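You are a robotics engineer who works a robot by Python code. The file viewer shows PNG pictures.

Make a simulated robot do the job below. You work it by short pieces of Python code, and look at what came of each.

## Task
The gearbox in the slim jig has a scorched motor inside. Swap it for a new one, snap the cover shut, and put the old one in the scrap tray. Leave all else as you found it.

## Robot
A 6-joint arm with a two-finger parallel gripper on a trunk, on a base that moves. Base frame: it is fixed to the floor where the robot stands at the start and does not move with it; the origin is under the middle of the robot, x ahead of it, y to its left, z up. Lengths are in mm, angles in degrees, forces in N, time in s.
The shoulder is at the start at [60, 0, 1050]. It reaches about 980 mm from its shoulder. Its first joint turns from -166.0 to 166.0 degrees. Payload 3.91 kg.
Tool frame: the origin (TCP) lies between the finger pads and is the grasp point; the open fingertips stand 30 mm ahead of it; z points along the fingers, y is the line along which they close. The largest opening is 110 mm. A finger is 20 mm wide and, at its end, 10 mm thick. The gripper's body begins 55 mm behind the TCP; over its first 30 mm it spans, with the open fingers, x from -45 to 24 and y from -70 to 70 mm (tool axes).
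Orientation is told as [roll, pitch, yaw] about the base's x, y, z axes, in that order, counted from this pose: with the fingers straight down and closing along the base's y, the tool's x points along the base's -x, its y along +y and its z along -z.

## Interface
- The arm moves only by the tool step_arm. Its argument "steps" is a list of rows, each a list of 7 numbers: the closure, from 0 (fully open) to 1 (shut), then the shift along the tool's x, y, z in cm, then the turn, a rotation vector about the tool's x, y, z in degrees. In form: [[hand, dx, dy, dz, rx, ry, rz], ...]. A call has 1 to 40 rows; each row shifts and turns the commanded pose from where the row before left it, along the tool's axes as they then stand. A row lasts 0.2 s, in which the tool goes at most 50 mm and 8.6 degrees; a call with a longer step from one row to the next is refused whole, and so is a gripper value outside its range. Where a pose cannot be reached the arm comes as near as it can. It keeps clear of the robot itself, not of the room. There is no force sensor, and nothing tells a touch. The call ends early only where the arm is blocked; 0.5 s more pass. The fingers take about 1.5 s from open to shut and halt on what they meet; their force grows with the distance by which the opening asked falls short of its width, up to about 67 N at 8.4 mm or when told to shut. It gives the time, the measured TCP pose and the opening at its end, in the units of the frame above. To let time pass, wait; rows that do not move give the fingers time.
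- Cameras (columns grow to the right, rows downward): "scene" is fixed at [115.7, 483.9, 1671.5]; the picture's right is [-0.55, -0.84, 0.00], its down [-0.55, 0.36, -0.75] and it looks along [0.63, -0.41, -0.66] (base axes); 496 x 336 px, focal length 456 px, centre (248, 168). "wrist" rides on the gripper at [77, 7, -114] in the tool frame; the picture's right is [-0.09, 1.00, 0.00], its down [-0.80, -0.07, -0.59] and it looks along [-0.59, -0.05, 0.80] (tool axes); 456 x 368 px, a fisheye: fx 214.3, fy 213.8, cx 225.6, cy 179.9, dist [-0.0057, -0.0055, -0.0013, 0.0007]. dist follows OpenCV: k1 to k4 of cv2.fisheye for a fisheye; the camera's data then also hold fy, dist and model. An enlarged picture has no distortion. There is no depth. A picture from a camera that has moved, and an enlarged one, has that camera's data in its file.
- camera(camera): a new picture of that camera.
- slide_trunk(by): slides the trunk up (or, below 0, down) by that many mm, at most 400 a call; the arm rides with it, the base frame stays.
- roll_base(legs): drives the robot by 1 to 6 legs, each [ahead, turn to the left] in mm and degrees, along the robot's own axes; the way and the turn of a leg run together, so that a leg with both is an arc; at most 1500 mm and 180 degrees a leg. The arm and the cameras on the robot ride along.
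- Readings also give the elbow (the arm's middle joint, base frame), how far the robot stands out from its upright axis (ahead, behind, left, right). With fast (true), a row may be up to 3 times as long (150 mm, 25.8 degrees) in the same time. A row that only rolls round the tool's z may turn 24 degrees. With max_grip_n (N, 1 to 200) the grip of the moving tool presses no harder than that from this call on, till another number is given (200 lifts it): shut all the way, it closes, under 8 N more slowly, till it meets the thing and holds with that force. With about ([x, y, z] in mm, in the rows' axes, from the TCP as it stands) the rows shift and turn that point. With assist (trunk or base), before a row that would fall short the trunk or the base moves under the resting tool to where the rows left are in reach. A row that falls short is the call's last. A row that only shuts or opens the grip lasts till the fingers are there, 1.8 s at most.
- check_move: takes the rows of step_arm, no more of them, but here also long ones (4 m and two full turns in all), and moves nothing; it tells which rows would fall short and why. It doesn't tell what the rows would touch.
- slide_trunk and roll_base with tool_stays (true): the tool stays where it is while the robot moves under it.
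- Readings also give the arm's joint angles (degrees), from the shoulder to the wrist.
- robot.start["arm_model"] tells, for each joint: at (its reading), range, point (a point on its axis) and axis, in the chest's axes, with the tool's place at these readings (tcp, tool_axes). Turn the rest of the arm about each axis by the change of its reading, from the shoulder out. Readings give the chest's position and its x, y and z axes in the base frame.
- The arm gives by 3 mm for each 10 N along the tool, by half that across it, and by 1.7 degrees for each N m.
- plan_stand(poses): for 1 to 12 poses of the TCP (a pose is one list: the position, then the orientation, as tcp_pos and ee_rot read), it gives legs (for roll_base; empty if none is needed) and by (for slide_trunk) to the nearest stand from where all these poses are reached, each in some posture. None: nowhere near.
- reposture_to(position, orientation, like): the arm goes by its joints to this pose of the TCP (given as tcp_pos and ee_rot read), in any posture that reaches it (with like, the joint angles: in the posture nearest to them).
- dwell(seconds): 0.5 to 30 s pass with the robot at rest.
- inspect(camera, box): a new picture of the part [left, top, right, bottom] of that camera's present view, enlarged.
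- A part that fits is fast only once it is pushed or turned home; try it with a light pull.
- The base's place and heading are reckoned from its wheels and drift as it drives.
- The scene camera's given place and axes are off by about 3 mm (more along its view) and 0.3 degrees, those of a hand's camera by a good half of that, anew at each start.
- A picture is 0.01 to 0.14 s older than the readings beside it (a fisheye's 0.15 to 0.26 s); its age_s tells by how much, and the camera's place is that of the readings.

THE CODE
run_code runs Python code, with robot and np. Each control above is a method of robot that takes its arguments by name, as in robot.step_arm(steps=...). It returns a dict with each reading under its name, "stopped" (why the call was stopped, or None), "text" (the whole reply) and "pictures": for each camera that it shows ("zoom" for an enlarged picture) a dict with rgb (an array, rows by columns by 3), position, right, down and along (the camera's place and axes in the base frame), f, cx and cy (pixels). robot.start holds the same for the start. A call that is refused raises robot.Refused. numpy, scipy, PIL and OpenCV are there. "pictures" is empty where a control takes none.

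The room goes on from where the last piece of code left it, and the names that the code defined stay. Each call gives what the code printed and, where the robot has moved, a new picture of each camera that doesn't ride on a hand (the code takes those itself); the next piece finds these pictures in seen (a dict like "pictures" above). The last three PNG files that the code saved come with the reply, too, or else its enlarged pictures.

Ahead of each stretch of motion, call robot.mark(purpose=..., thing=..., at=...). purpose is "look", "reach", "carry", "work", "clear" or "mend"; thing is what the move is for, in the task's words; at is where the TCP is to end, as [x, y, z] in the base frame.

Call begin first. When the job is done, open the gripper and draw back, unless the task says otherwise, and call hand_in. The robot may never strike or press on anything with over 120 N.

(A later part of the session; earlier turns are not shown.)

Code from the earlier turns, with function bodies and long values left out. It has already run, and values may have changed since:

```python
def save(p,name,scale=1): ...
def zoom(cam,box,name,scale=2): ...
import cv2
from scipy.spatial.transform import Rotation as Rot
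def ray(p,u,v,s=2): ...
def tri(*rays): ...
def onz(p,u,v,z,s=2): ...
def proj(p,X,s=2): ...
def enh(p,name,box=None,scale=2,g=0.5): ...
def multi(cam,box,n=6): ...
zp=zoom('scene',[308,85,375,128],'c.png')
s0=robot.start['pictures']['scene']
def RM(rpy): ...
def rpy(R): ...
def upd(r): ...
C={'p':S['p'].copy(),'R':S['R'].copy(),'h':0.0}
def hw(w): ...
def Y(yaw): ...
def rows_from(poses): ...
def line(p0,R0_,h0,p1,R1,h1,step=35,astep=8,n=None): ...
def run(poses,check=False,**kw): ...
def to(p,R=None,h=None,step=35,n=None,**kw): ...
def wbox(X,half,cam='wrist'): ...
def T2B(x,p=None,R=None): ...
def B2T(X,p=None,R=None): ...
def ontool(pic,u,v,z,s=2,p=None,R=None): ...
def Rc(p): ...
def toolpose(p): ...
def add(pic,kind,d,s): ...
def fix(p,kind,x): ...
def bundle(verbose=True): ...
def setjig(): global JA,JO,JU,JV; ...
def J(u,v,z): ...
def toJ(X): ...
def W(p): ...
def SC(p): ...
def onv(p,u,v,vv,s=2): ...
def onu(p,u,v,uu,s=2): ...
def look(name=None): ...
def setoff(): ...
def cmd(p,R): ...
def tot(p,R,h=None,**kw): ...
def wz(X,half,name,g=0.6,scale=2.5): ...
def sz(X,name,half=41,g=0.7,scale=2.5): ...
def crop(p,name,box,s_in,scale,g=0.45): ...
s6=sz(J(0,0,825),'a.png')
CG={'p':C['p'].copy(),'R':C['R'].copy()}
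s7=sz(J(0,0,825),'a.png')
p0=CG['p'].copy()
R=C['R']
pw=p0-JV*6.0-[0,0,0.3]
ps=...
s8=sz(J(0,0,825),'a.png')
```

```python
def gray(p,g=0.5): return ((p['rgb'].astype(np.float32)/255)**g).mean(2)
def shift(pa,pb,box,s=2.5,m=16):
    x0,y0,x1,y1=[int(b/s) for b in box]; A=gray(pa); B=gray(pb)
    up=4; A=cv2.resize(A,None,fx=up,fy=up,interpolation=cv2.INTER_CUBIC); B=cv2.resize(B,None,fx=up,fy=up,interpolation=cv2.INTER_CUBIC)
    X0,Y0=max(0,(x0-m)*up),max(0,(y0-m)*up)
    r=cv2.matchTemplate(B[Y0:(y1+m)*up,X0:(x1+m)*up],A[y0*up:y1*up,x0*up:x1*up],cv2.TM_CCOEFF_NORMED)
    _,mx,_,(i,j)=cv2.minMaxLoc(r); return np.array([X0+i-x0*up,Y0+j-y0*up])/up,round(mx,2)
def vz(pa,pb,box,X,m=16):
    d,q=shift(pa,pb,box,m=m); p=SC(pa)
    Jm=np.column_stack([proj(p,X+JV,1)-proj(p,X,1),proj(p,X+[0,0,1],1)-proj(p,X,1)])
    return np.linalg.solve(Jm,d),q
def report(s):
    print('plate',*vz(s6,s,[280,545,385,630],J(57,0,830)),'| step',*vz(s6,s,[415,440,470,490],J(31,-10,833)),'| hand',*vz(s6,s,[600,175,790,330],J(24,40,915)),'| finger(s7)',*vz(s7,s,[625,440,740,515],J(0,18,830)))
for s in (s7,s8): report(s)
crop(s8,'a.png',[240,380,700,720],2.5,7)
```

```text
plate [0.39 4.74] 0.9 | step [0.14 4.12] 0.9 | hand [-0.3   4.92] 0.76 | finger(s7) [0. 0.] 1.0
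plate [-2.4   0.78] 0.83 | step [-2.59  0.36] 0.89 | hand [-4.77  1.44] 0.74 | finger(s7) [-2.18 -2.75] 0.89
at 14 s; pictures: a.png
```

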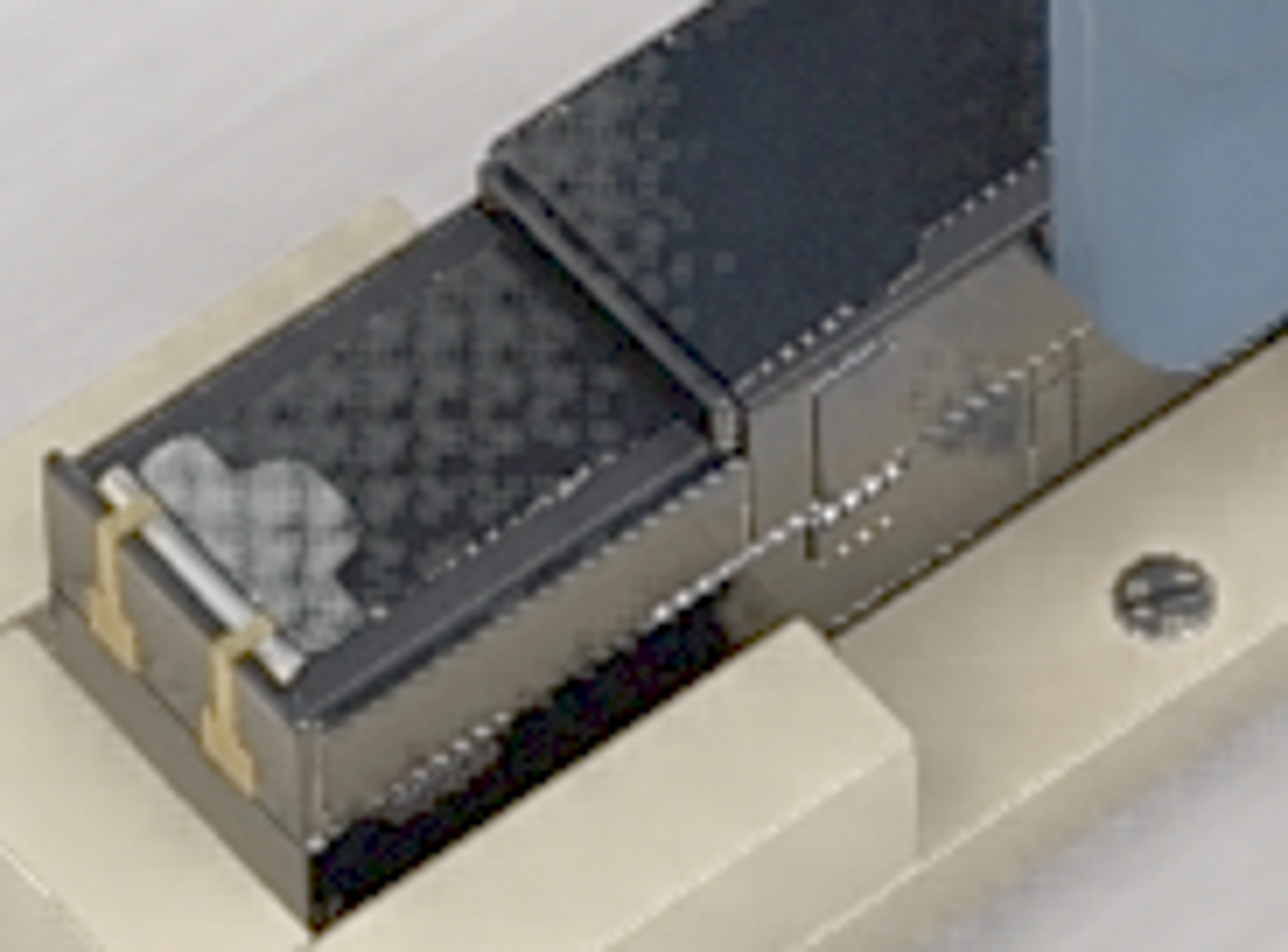

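```python
def rot_about(p,R,axis,deg,c):
    Q=Rot.from_rotvec(np.radians(deg)*np.array(axis)).as_matrix(); return c+Q@(p-c),Q@R
# JU x z = -JV... top toward +v is a turn about JU by the sign below
sg=np.sign(np.cross(JU,[0,0,1])@JV); print(sg)
c=C['p']-[0,0,38]
p1,R1=rot_about(C['p'],C['R'],JU,sg*1.5,c); p1=p1-JV*3.8
robot.mark(purpose='work',thing='gearbox cover',at=(p1+[0,0,2.5]).tolist())
run(line(C['p'],C['R'],1,p1,R1,1.0,n=2)+line(p1,R1,1,p1+[0,0,2.5],R1,1.0,n=2))
w9=look(); s9=sz(J(0,0,825),'a.png'); g9=wz(J(-25,0,828),90,'b.png'); report(s9)
```

```text
-1.0
t 14.7 tcp [651.5, 133.5, 860.1] rot [0.2, 0.0, 96.0] w 22.2 stopped None
   cmd [658.01 134.94 861.62] [-1.7  -0.23 96.08] err [-6.51 -1.44 -1.52]
   true J [  0.13  -2.83 860.95] rpy [ 0.28  0.24 95.98] off [-6.22 -1.18 -0.67]
plate [-2.7   0.92] 0.83 | step [-2.56  1.31] 0.92 | hand [-4.36  0.34] 0.74 | finger(s7) [-2.48 -2.29] 0.93
at 15 s; pictures: scene, a.png, b.png
```

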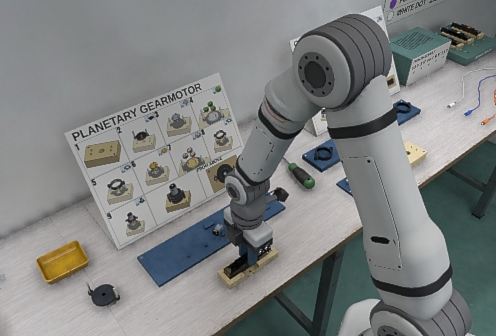

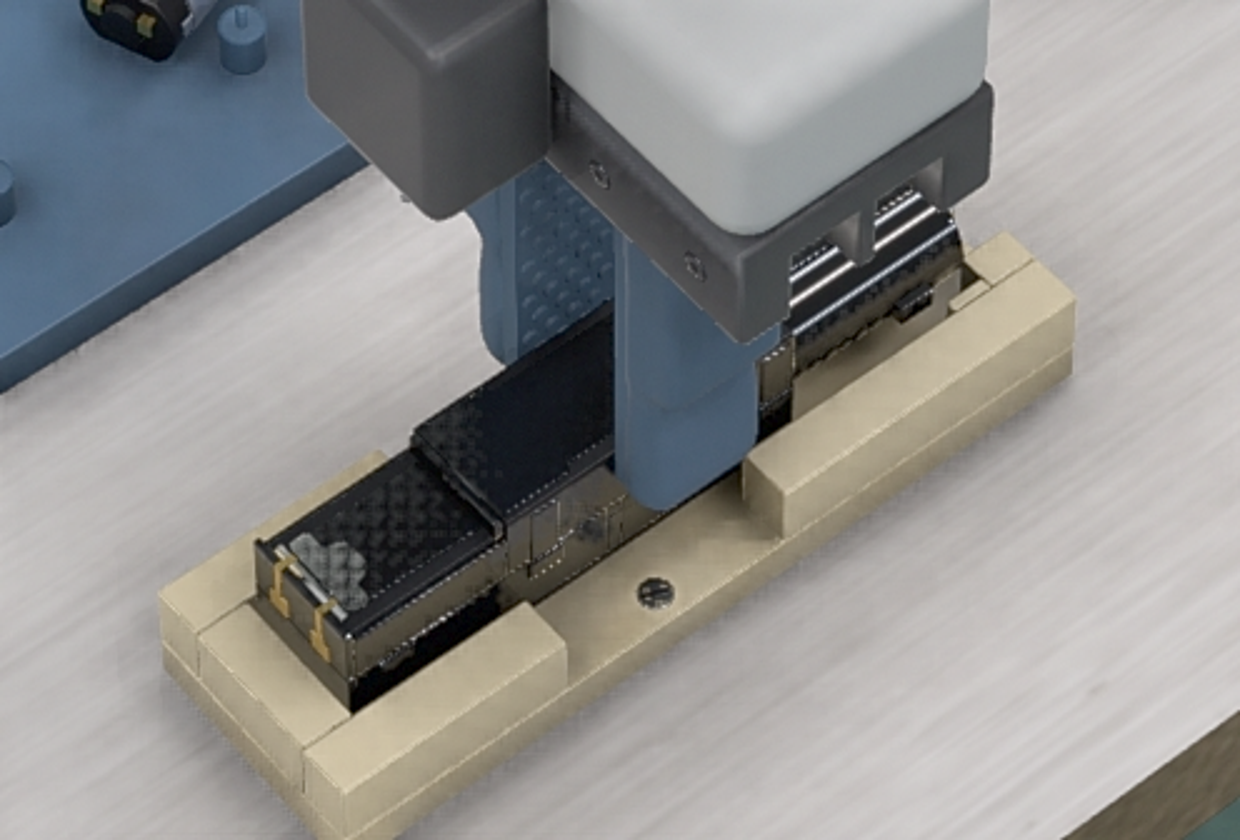

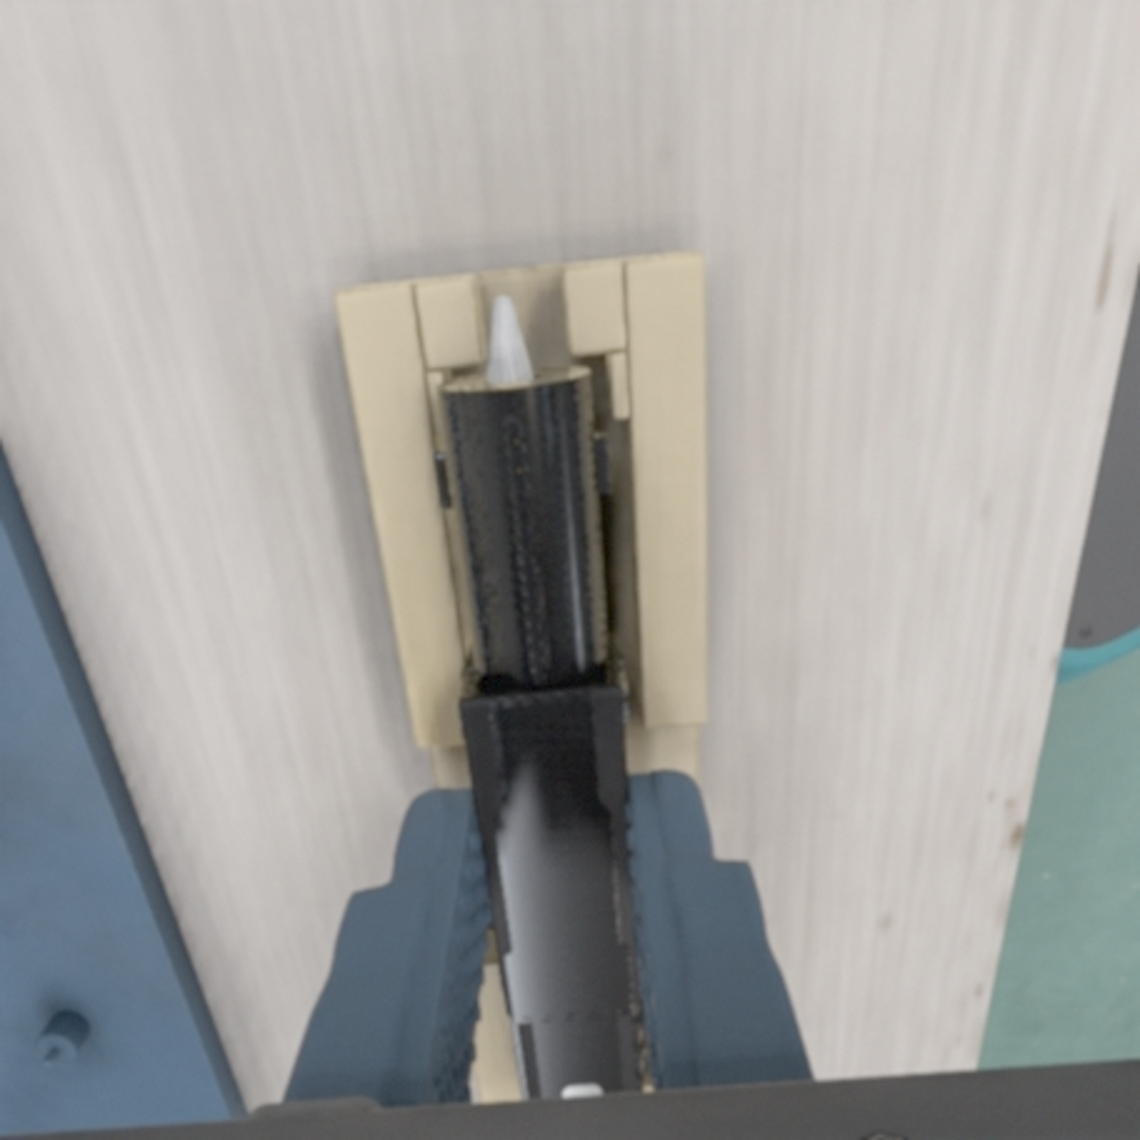

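```python
robot.mark(purpose='work',thing='gearbox cover',at=(C['p']+[0,0,2.5]).tolist())
to(C['p']+[0,0,2.5],n=2)
w10=look(); s10=sz(J(0,0,825),'a.png'); g10=wz(J(-25,0,828),90,'b.png'); report(s10)
```

```text
t 15.3 tcp [651.1, 133.9, 861.2] rot [0.1, -0.1, 96.0] w 22.2 stopped None
   cmd [658.01 134.94 864.12] [-1.7  -0.23 96.08] err [-6.91 -1.04 -2.92]
   true J [  1.11  -2.61 860.78] rpy [ 0.16  0.07 95.93] off [-6.53 -0.23 -3.34]
plate [-2.74  3.18] 0.83 | step [-3.12  2.71] 0.87 | hand [-3.83  3.06] 0.74 | finger(s7) [-2.5  -0.17] 0.94
at 15 s; pictures: scene, a.png, b.png
```

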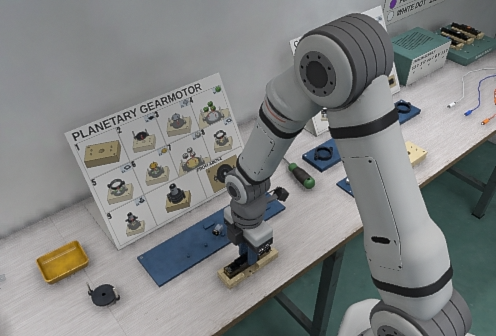

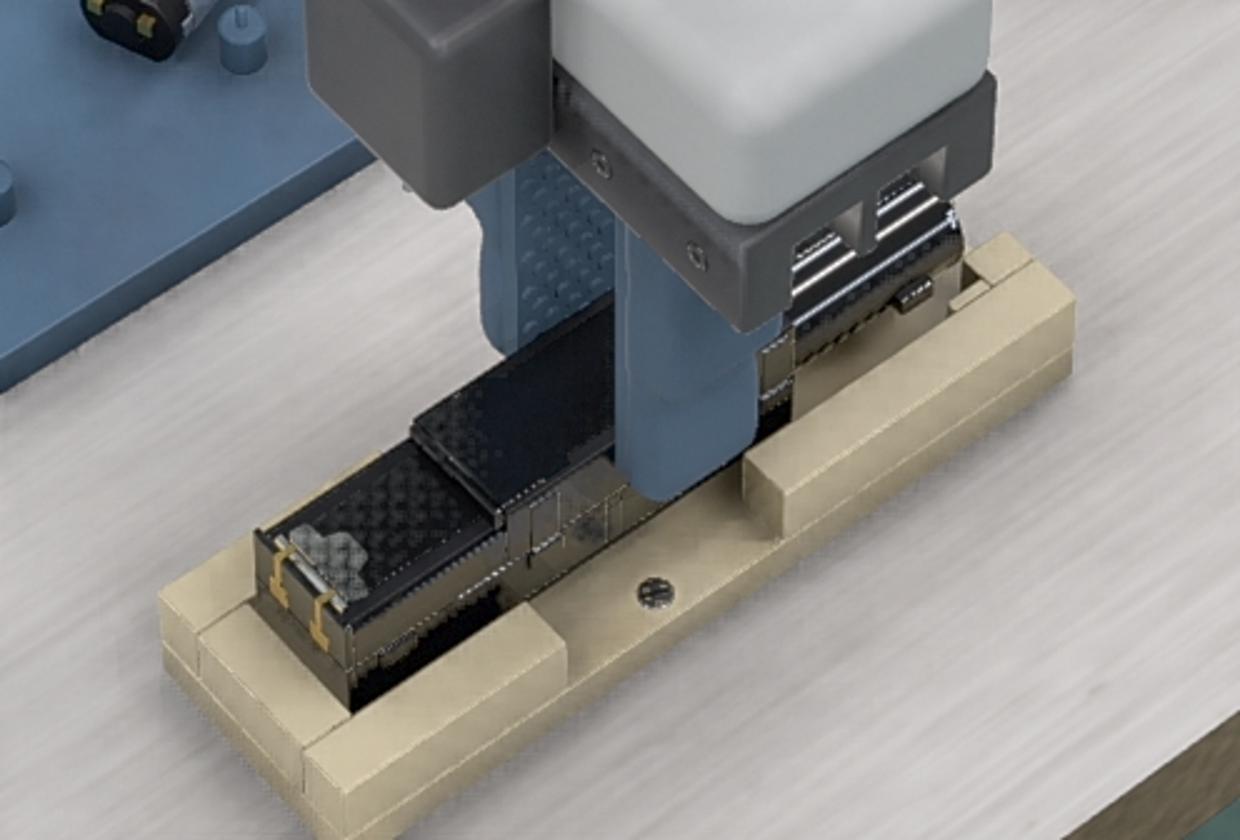

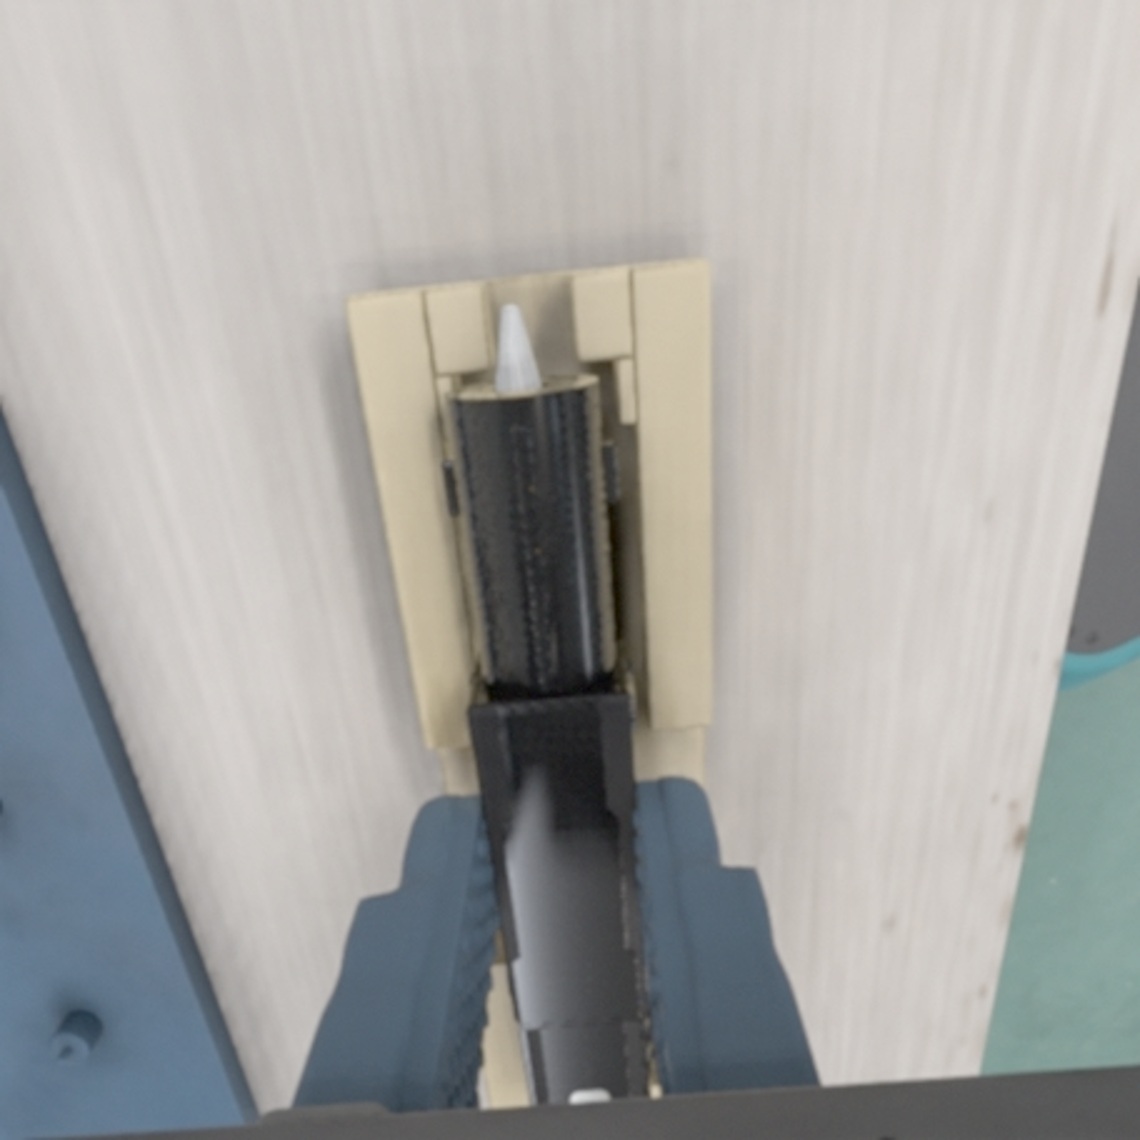

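```python
Xs=onz(s0,274,149,806,1); print(Xs)
w=robot.camera(camera='wrist')['pictures']['wrist']; print(proj(w,Xs,1)); save(w,'a.png',2)
p=robot.inspect(camera='scene',box=[260,135,320,190])['pictures']['zoom']; enh(p,'b.png',None,2,0.7)
enh(zp,'c.png',[150,300,560,600],6,0.6)
```

```text
[ 961.65 -164.64  806.  ]
[-11.12 -38.66]
at 15 s; pictures: a.png, b.png, c.png
```

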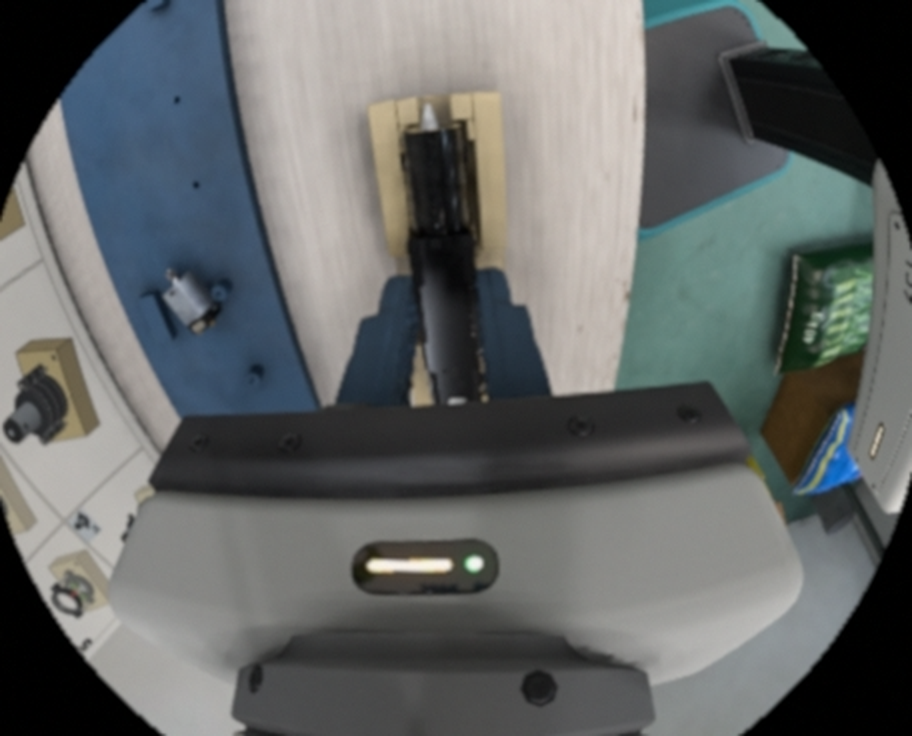

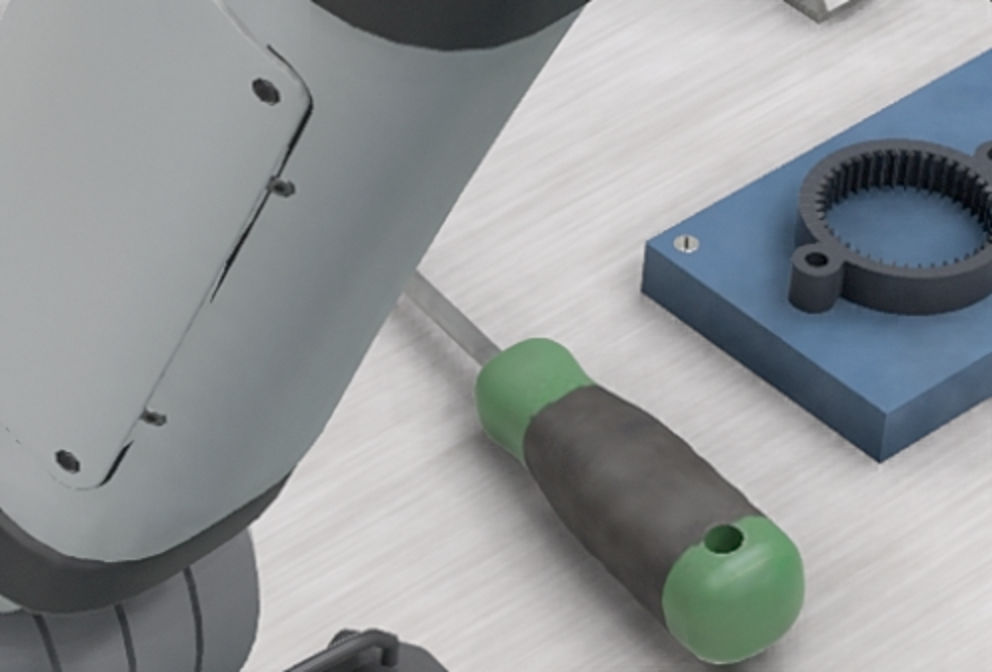

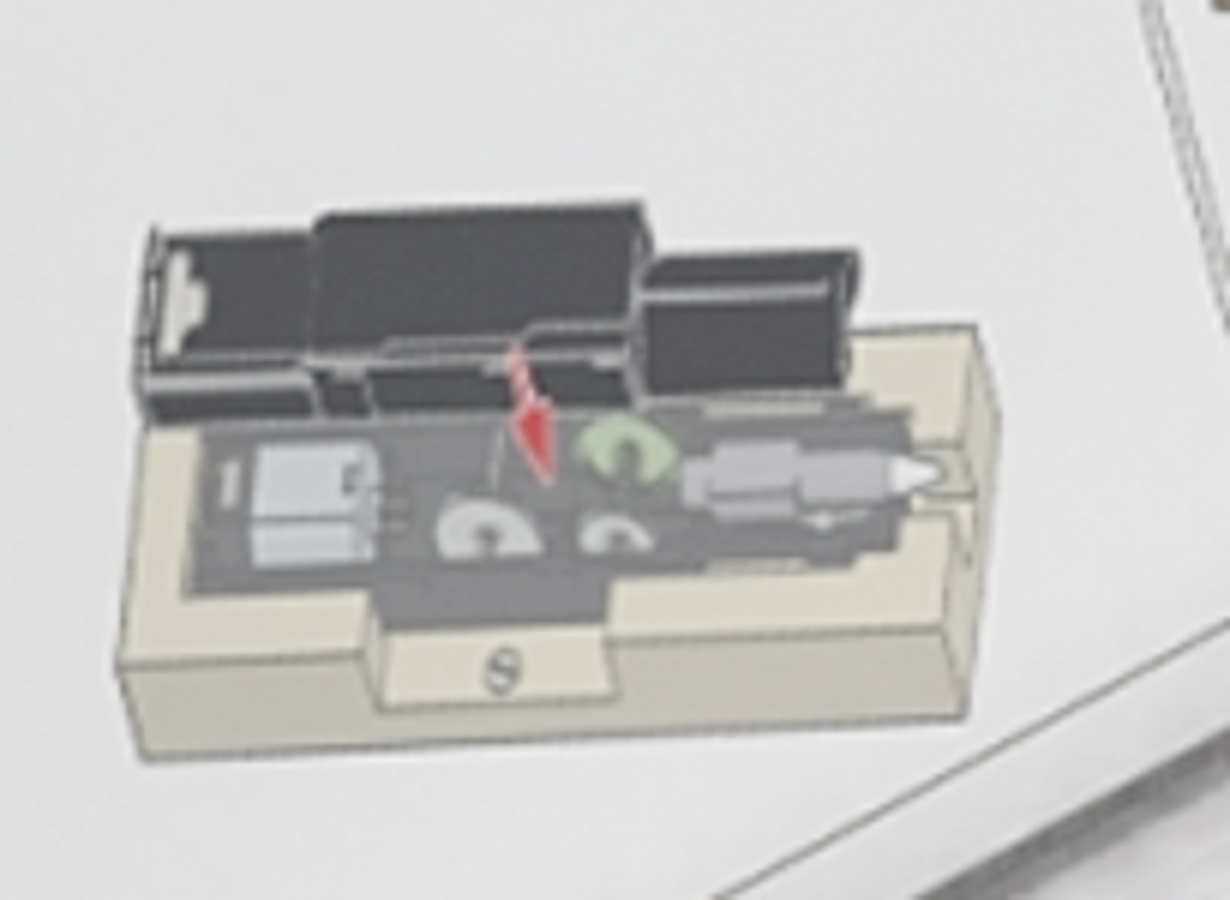

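```python
p0=CG['p'].copy(); R=CG['R']
pe=p0+JU*50.5; pe[2]=852.8
robot.mark(purpose='mend',thing='gearbox cover',at=pe.tolist())
ps=line(C['p'],C['R'],1,p0+[0,0,3],R,1.0,n=3)+line(p0+[0,0,3],R,1,p0-[0,0,6],R,1.0,n=3)+line(p0-[0,0,6],R,1,p0,R,1.0,n=2)
ps+=[(p0,R,hw(31))]
pm=p0+JU*32
ps+=line(p0,R,0,pm,R,hw(31),n=2)+line(pm,R,0,pe,R,hw(31),n=2)
run(ps)
w11=look(); s11=sz(J(0,0,825),'a.png'); g11=wz(J(25,0,828),90,'b.png')
```

```text
t 18.5 tcp [643.7, 182.8, 853.2] rot [-0.1, -0.1, 96.0] w 30.9 stopped None
   cmd [644.13 184.29 852.8 ] [-0.2  -0.23 96.07] err [-0.43 -1.49  0.4 ]
   true J [ 52.17   0.72 852.88] rpy [-0.23  0.03 96.04] off [-1.14  0.88  0.08]
at 19 s; pictures: scene, a.png, b.png
```

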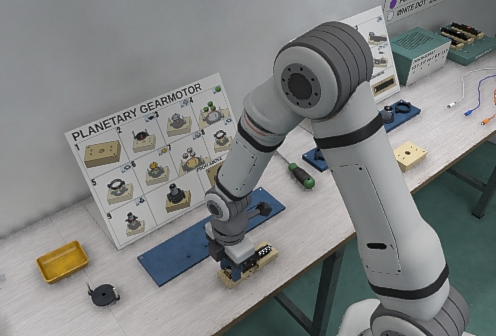

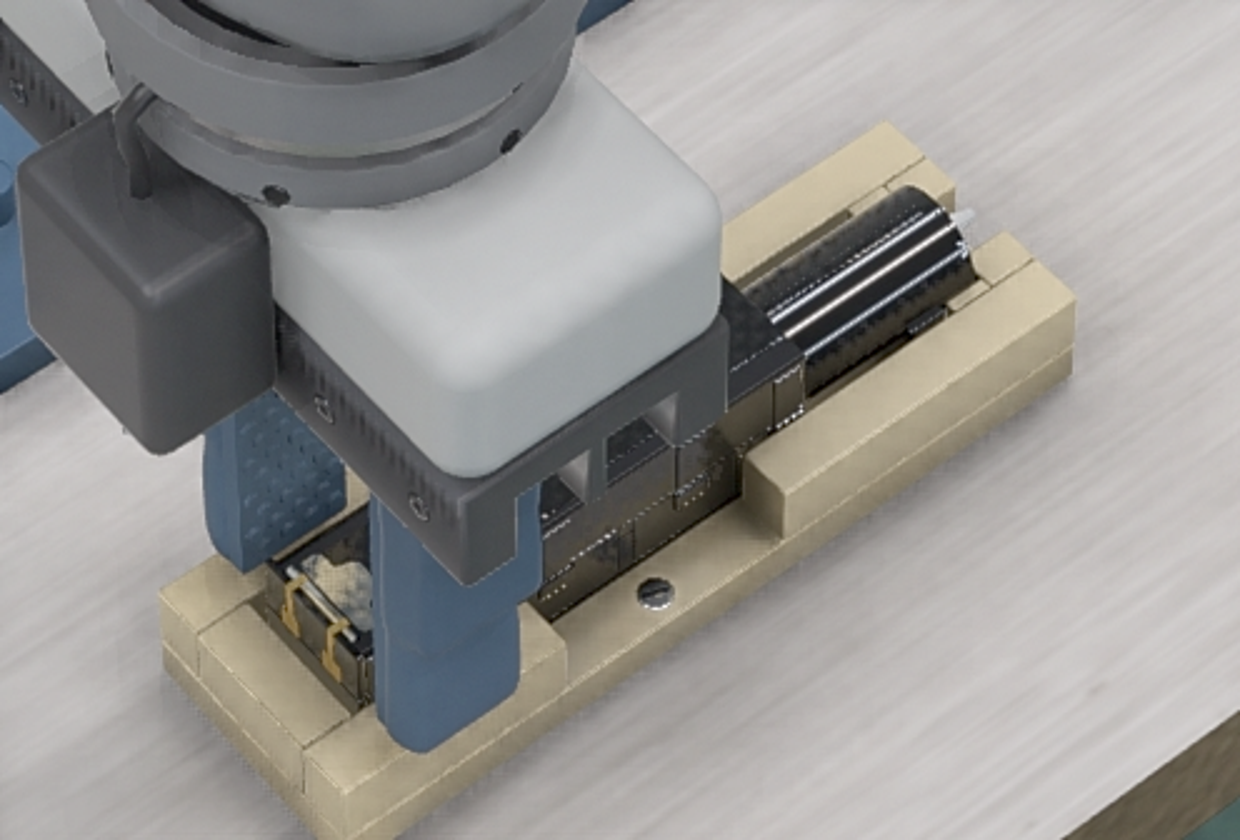

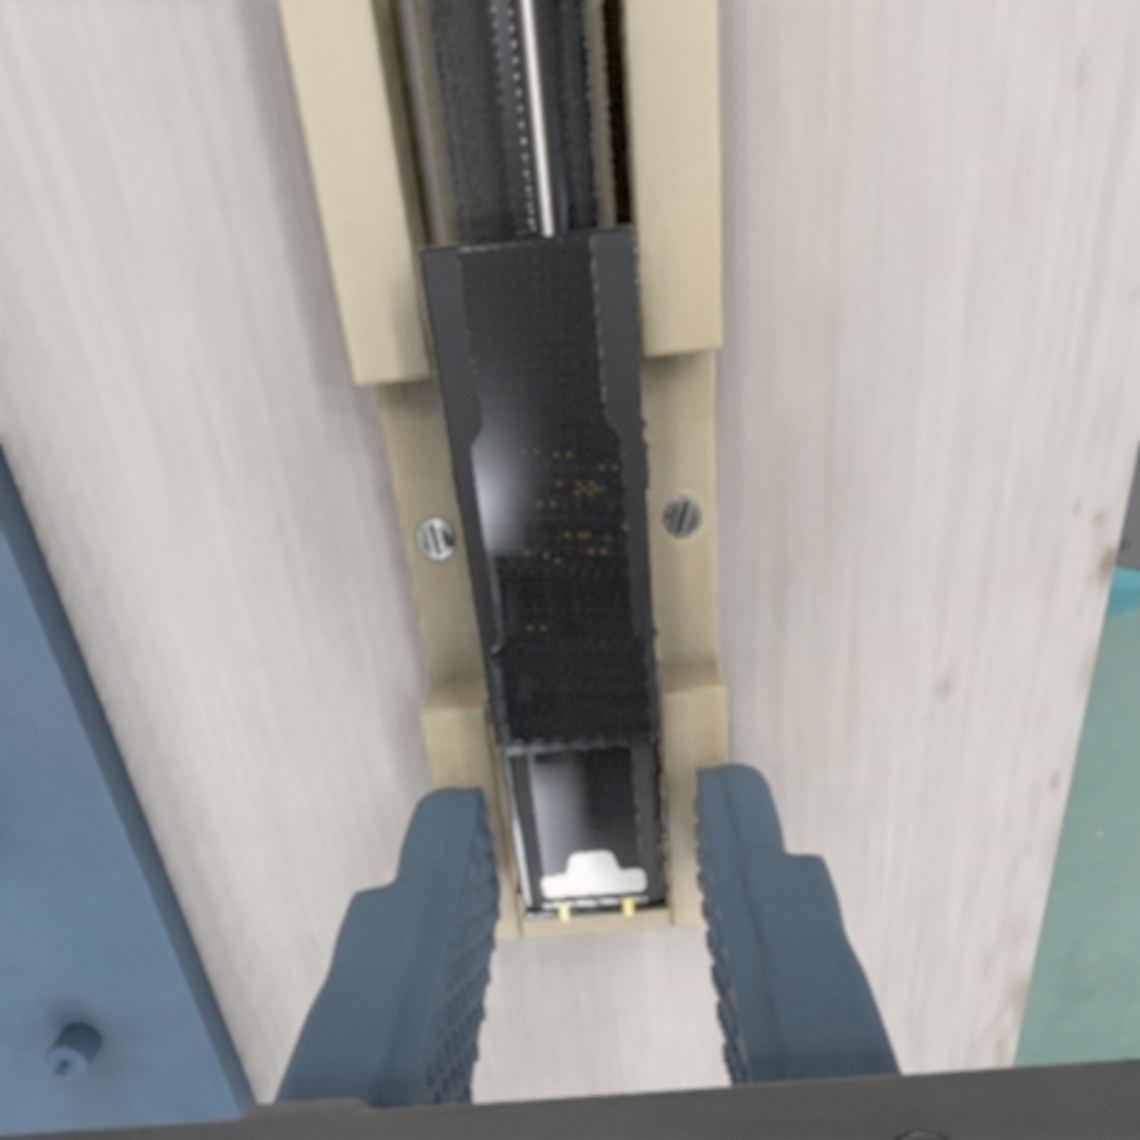

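```python
pe=C['p'].copy(); R=C['R']
pa=pe+JU*6; pb=pe+JU*10.5+[0,0,5.2]
robot.mark(purpose='work',thing='gearbox cover',at=pb.tolist())
run([(pe,R,1.0)]+line(pe,R,1,pa,R,1.0,n=2)+line(pa,R,1,pb,R,1.0,n=4),max_grip_n=67)
w12=look(); s12=sz(J(0,0,825),'a.png'); g12=wz(J(25,0,828),90,'b.png')
```

```text
t 20.7 tcp [642.9, 186.5, 855.2] rot [0.0, 1.4, 95.9] w 21.8 stopped None
   cmd [643.07 194.73 858.  ] [-0.2  -0.23 96.07] err [-0.17 -8.23 -2.8 ]
   true J [ 54.58   0.63 856.21] rpy [ 0.01  1.36 95.86] off [-0.24 -7.16 -1.79]
at 21 s; pictures: scene, a.png, b.png
```

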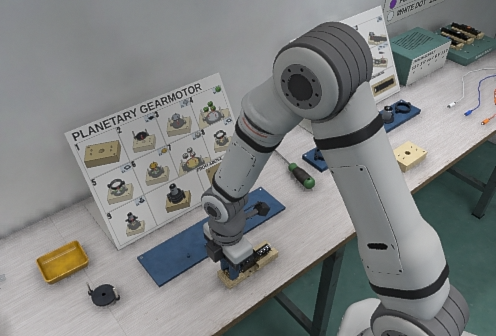

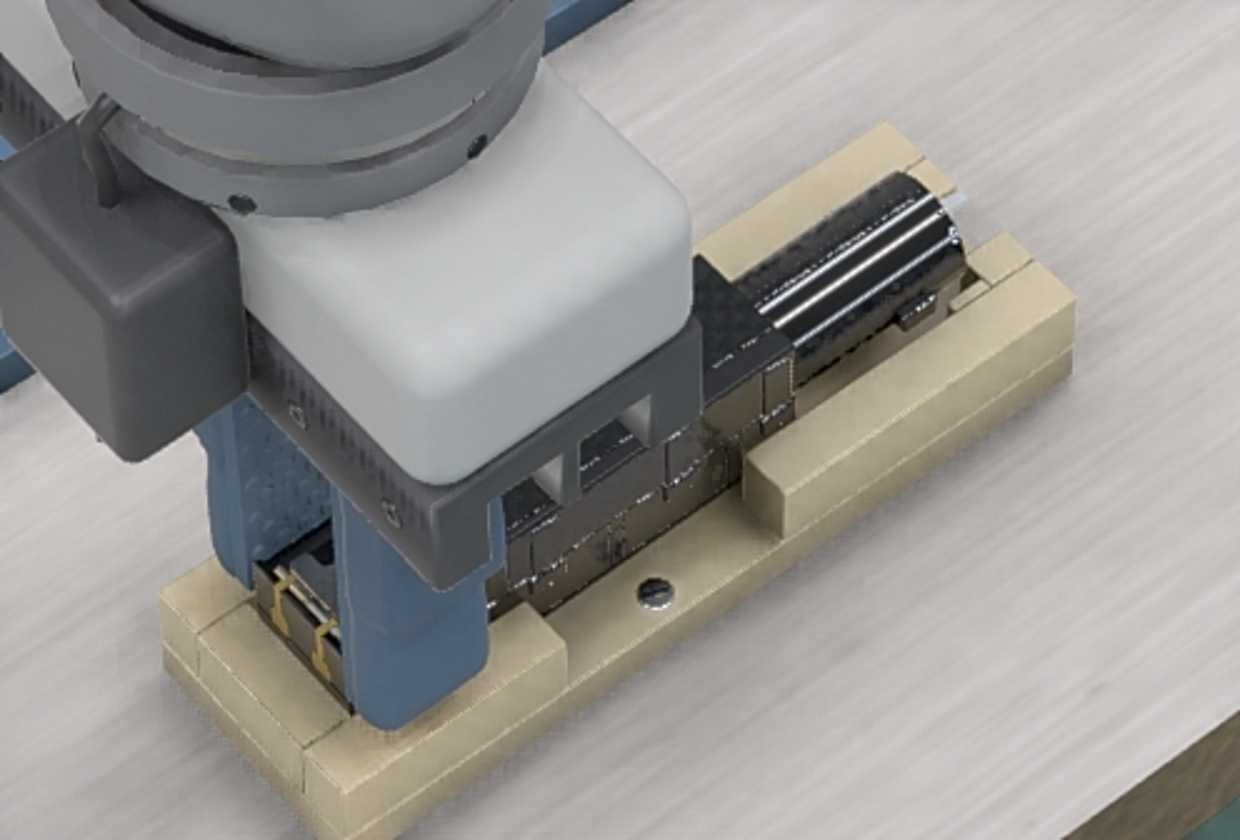

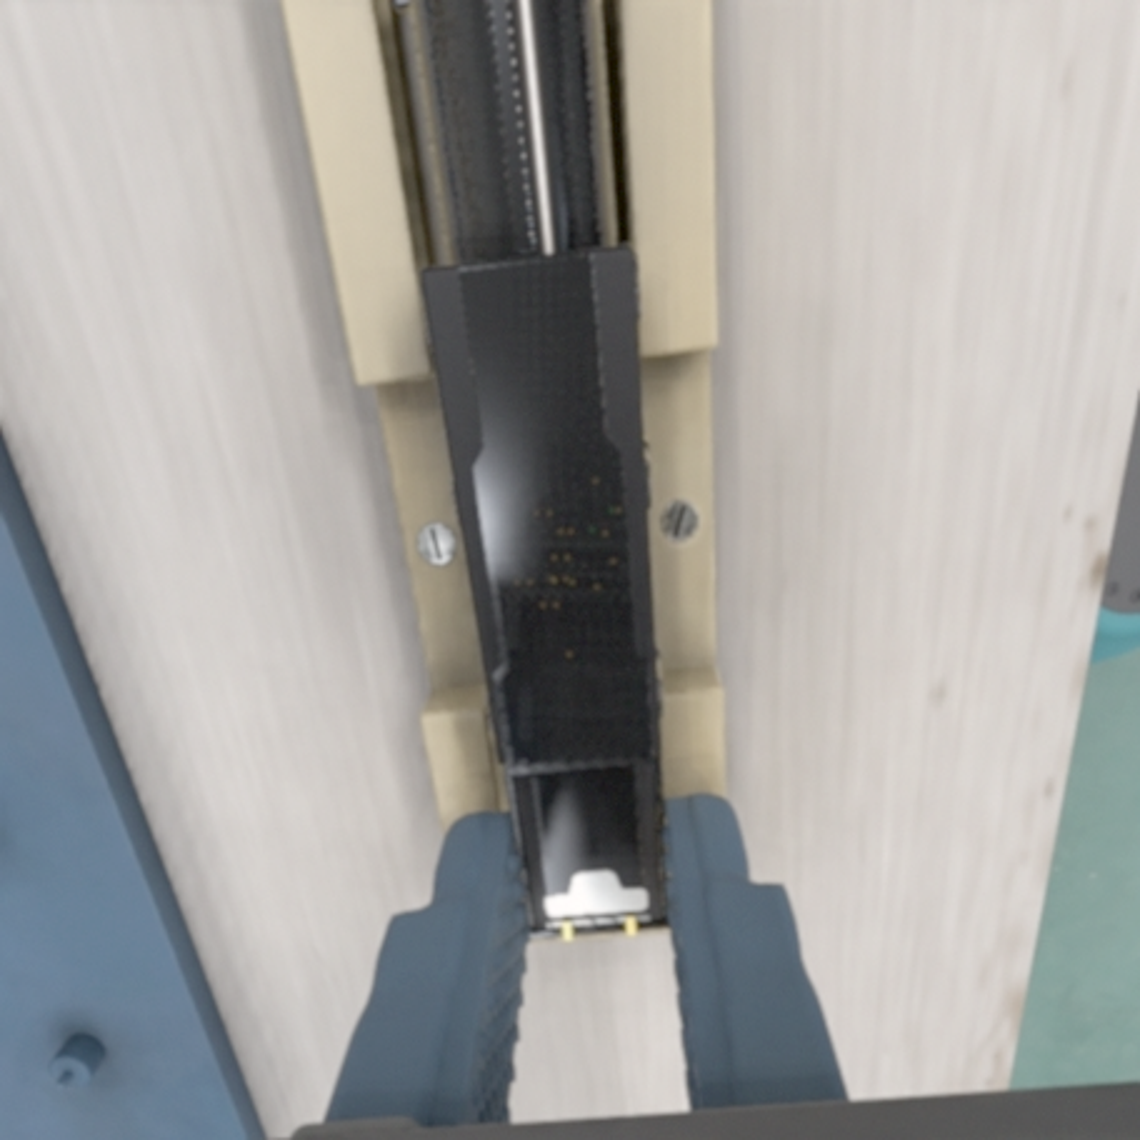

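```python
pb=pe+JU*14+[0,0,9.0]
robot.mark(purpose='work',thing='gearbox cover',at=pb.tolist())
run(line(C['p'],R,1,pb,R,1.0,n=4))
w13=look(); s13=sz(J(0,0,825),'a.png'); g13=wz(J(25,0,828),90,'b.png')
```

```text
t 21.8 tcp [641.4, 188.9, 858.6] rot [-0.1, 1.9, 95.9] w 21.9 stopped None
   cmd [642.72 198.21 861.8 ] [-0.2  -0.23 96.07] err [-1.32 -9.31 -3.2 ]
   true J [ 55.61   1.9  859.25] rpy [-0.13  1.96 95.91] off [-1.25 -9.74 -2.55]
at 22 s; pictures: scene, a.png, b.png
```

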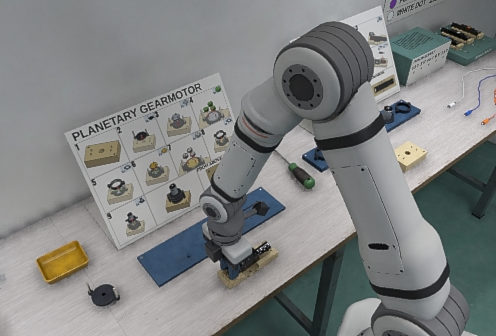

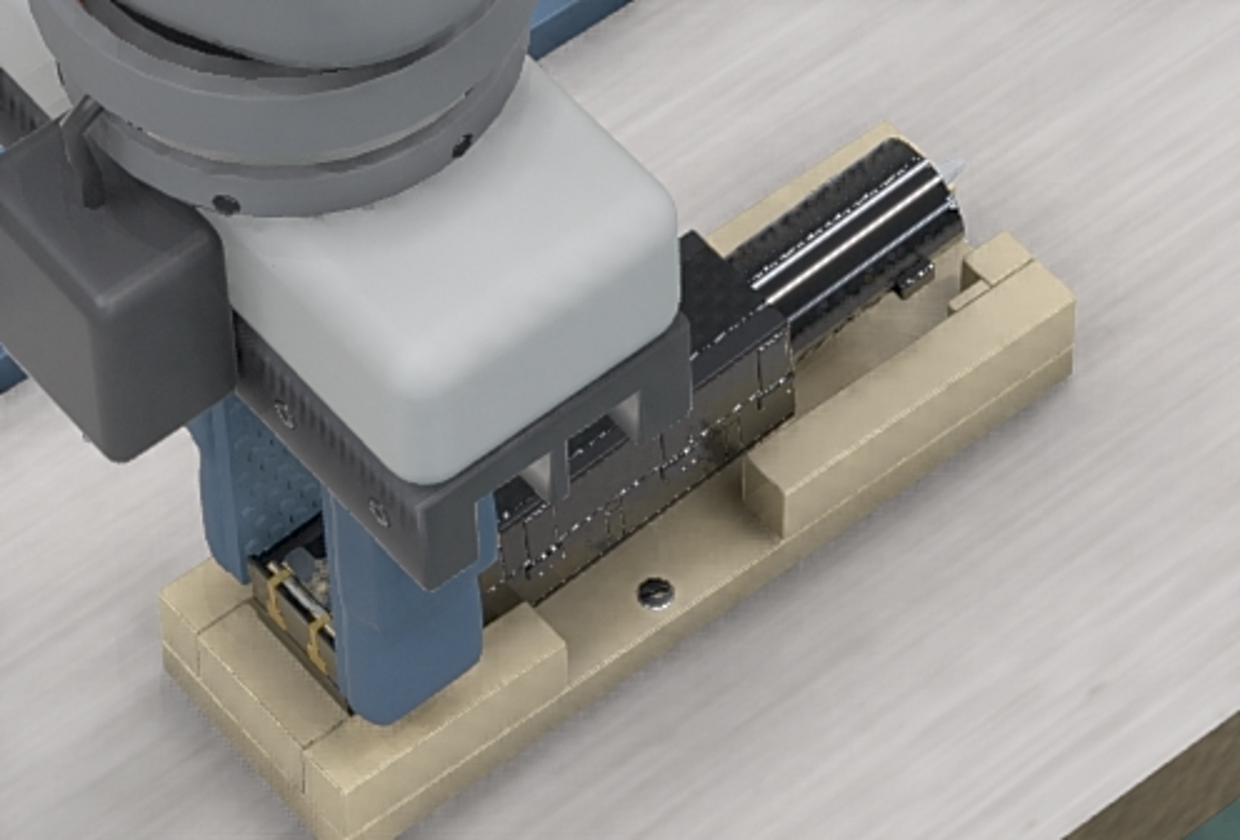

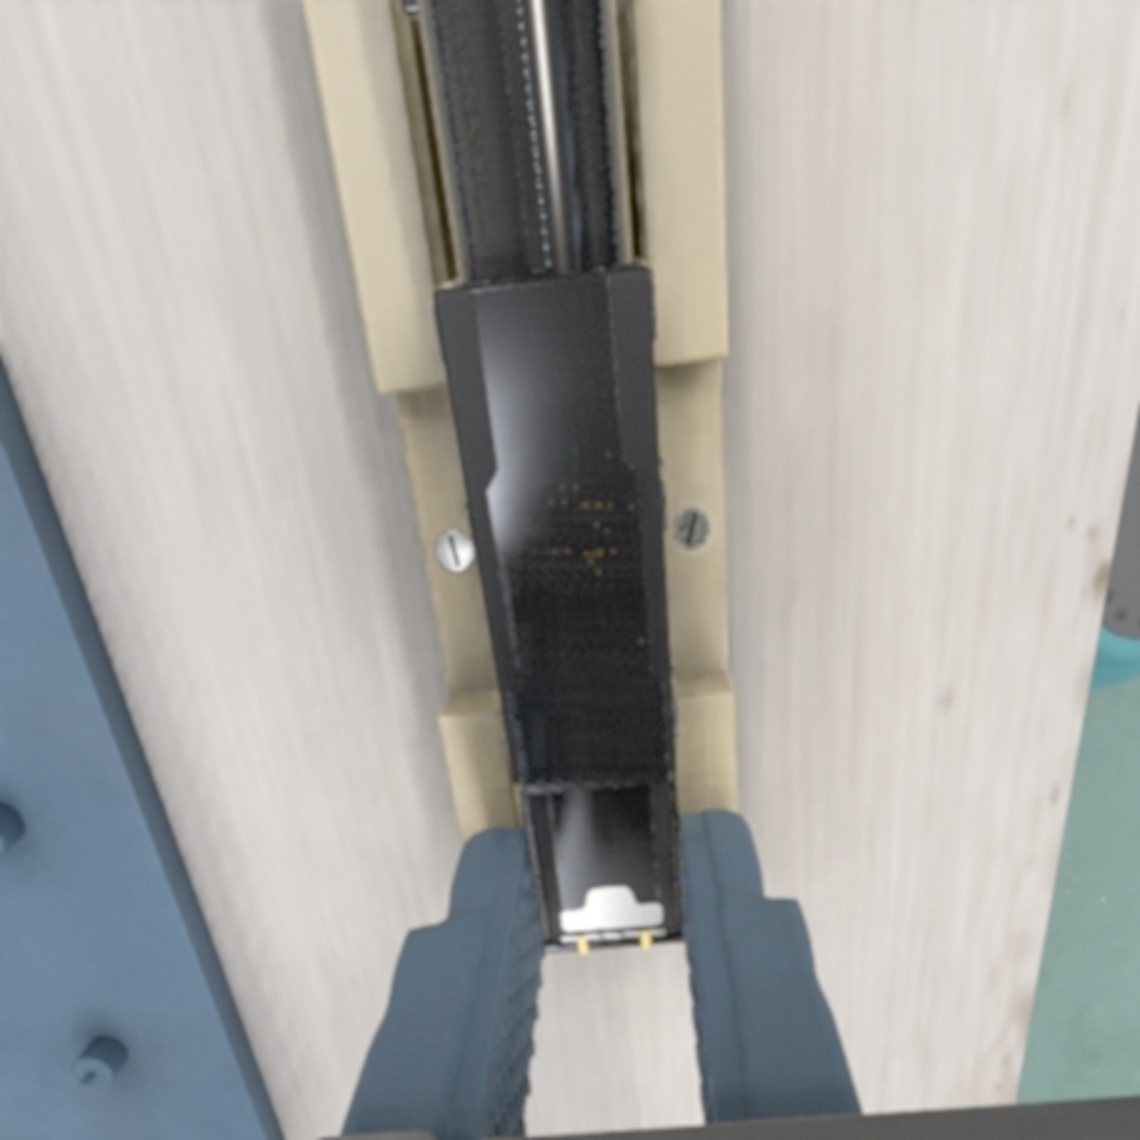

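```python
R=CG['R']
c=pe+JU*2.5-[0,0,27]
pu,Ru=rot_about(pe+JU*2.5+[0,0,0.8],R,JV,2.0*np.sign(np.cross(JV,-JU)@[0,0,-1]),c)
print(rpy(Ru))
pc=CG['p']+JU*3.8; pc[2]=855.0
robot.mark(purpose='mend',thing='gearbox cover',at=pc.tolist())
pa=pe+JU*4+[0,0,4]
ps=line(C['p'],C['R'],1,pa,R,1.0,n=3)+line(pa,R,1,pu,Ru,1.0,n=2)+[(pu,Ru,hw(31))]
ps+=line(pu,Ru,0,pc,R,hw(31),n=3)
run(ps)
w14=look(); s14=sz(J(0,0,825),'a.png'); g14=wz(J(-25,0,828),90,'b.png')
pz14=wz([745,200,815],45,'c.png',g=0.8)
```

```text
[-0.21 -2.23 96.07]
t 24.6 tcp [648.8, 135.4, 854.4] rot [-0.3, -0.2, 96.1] w 30.5 stopped None
   cmd [648.86 137.83 855.  ] [-0.2  -0.23 96.07] err [-0.06 -2.43 -0.6 ]
   true J [  3.11   0.94 856.14] rpy [-0.21 -0.31 95.92] off [-1.12 -1.49  1.14]
at 25 s; pictures: scene, a.png, b.png, c.png
```

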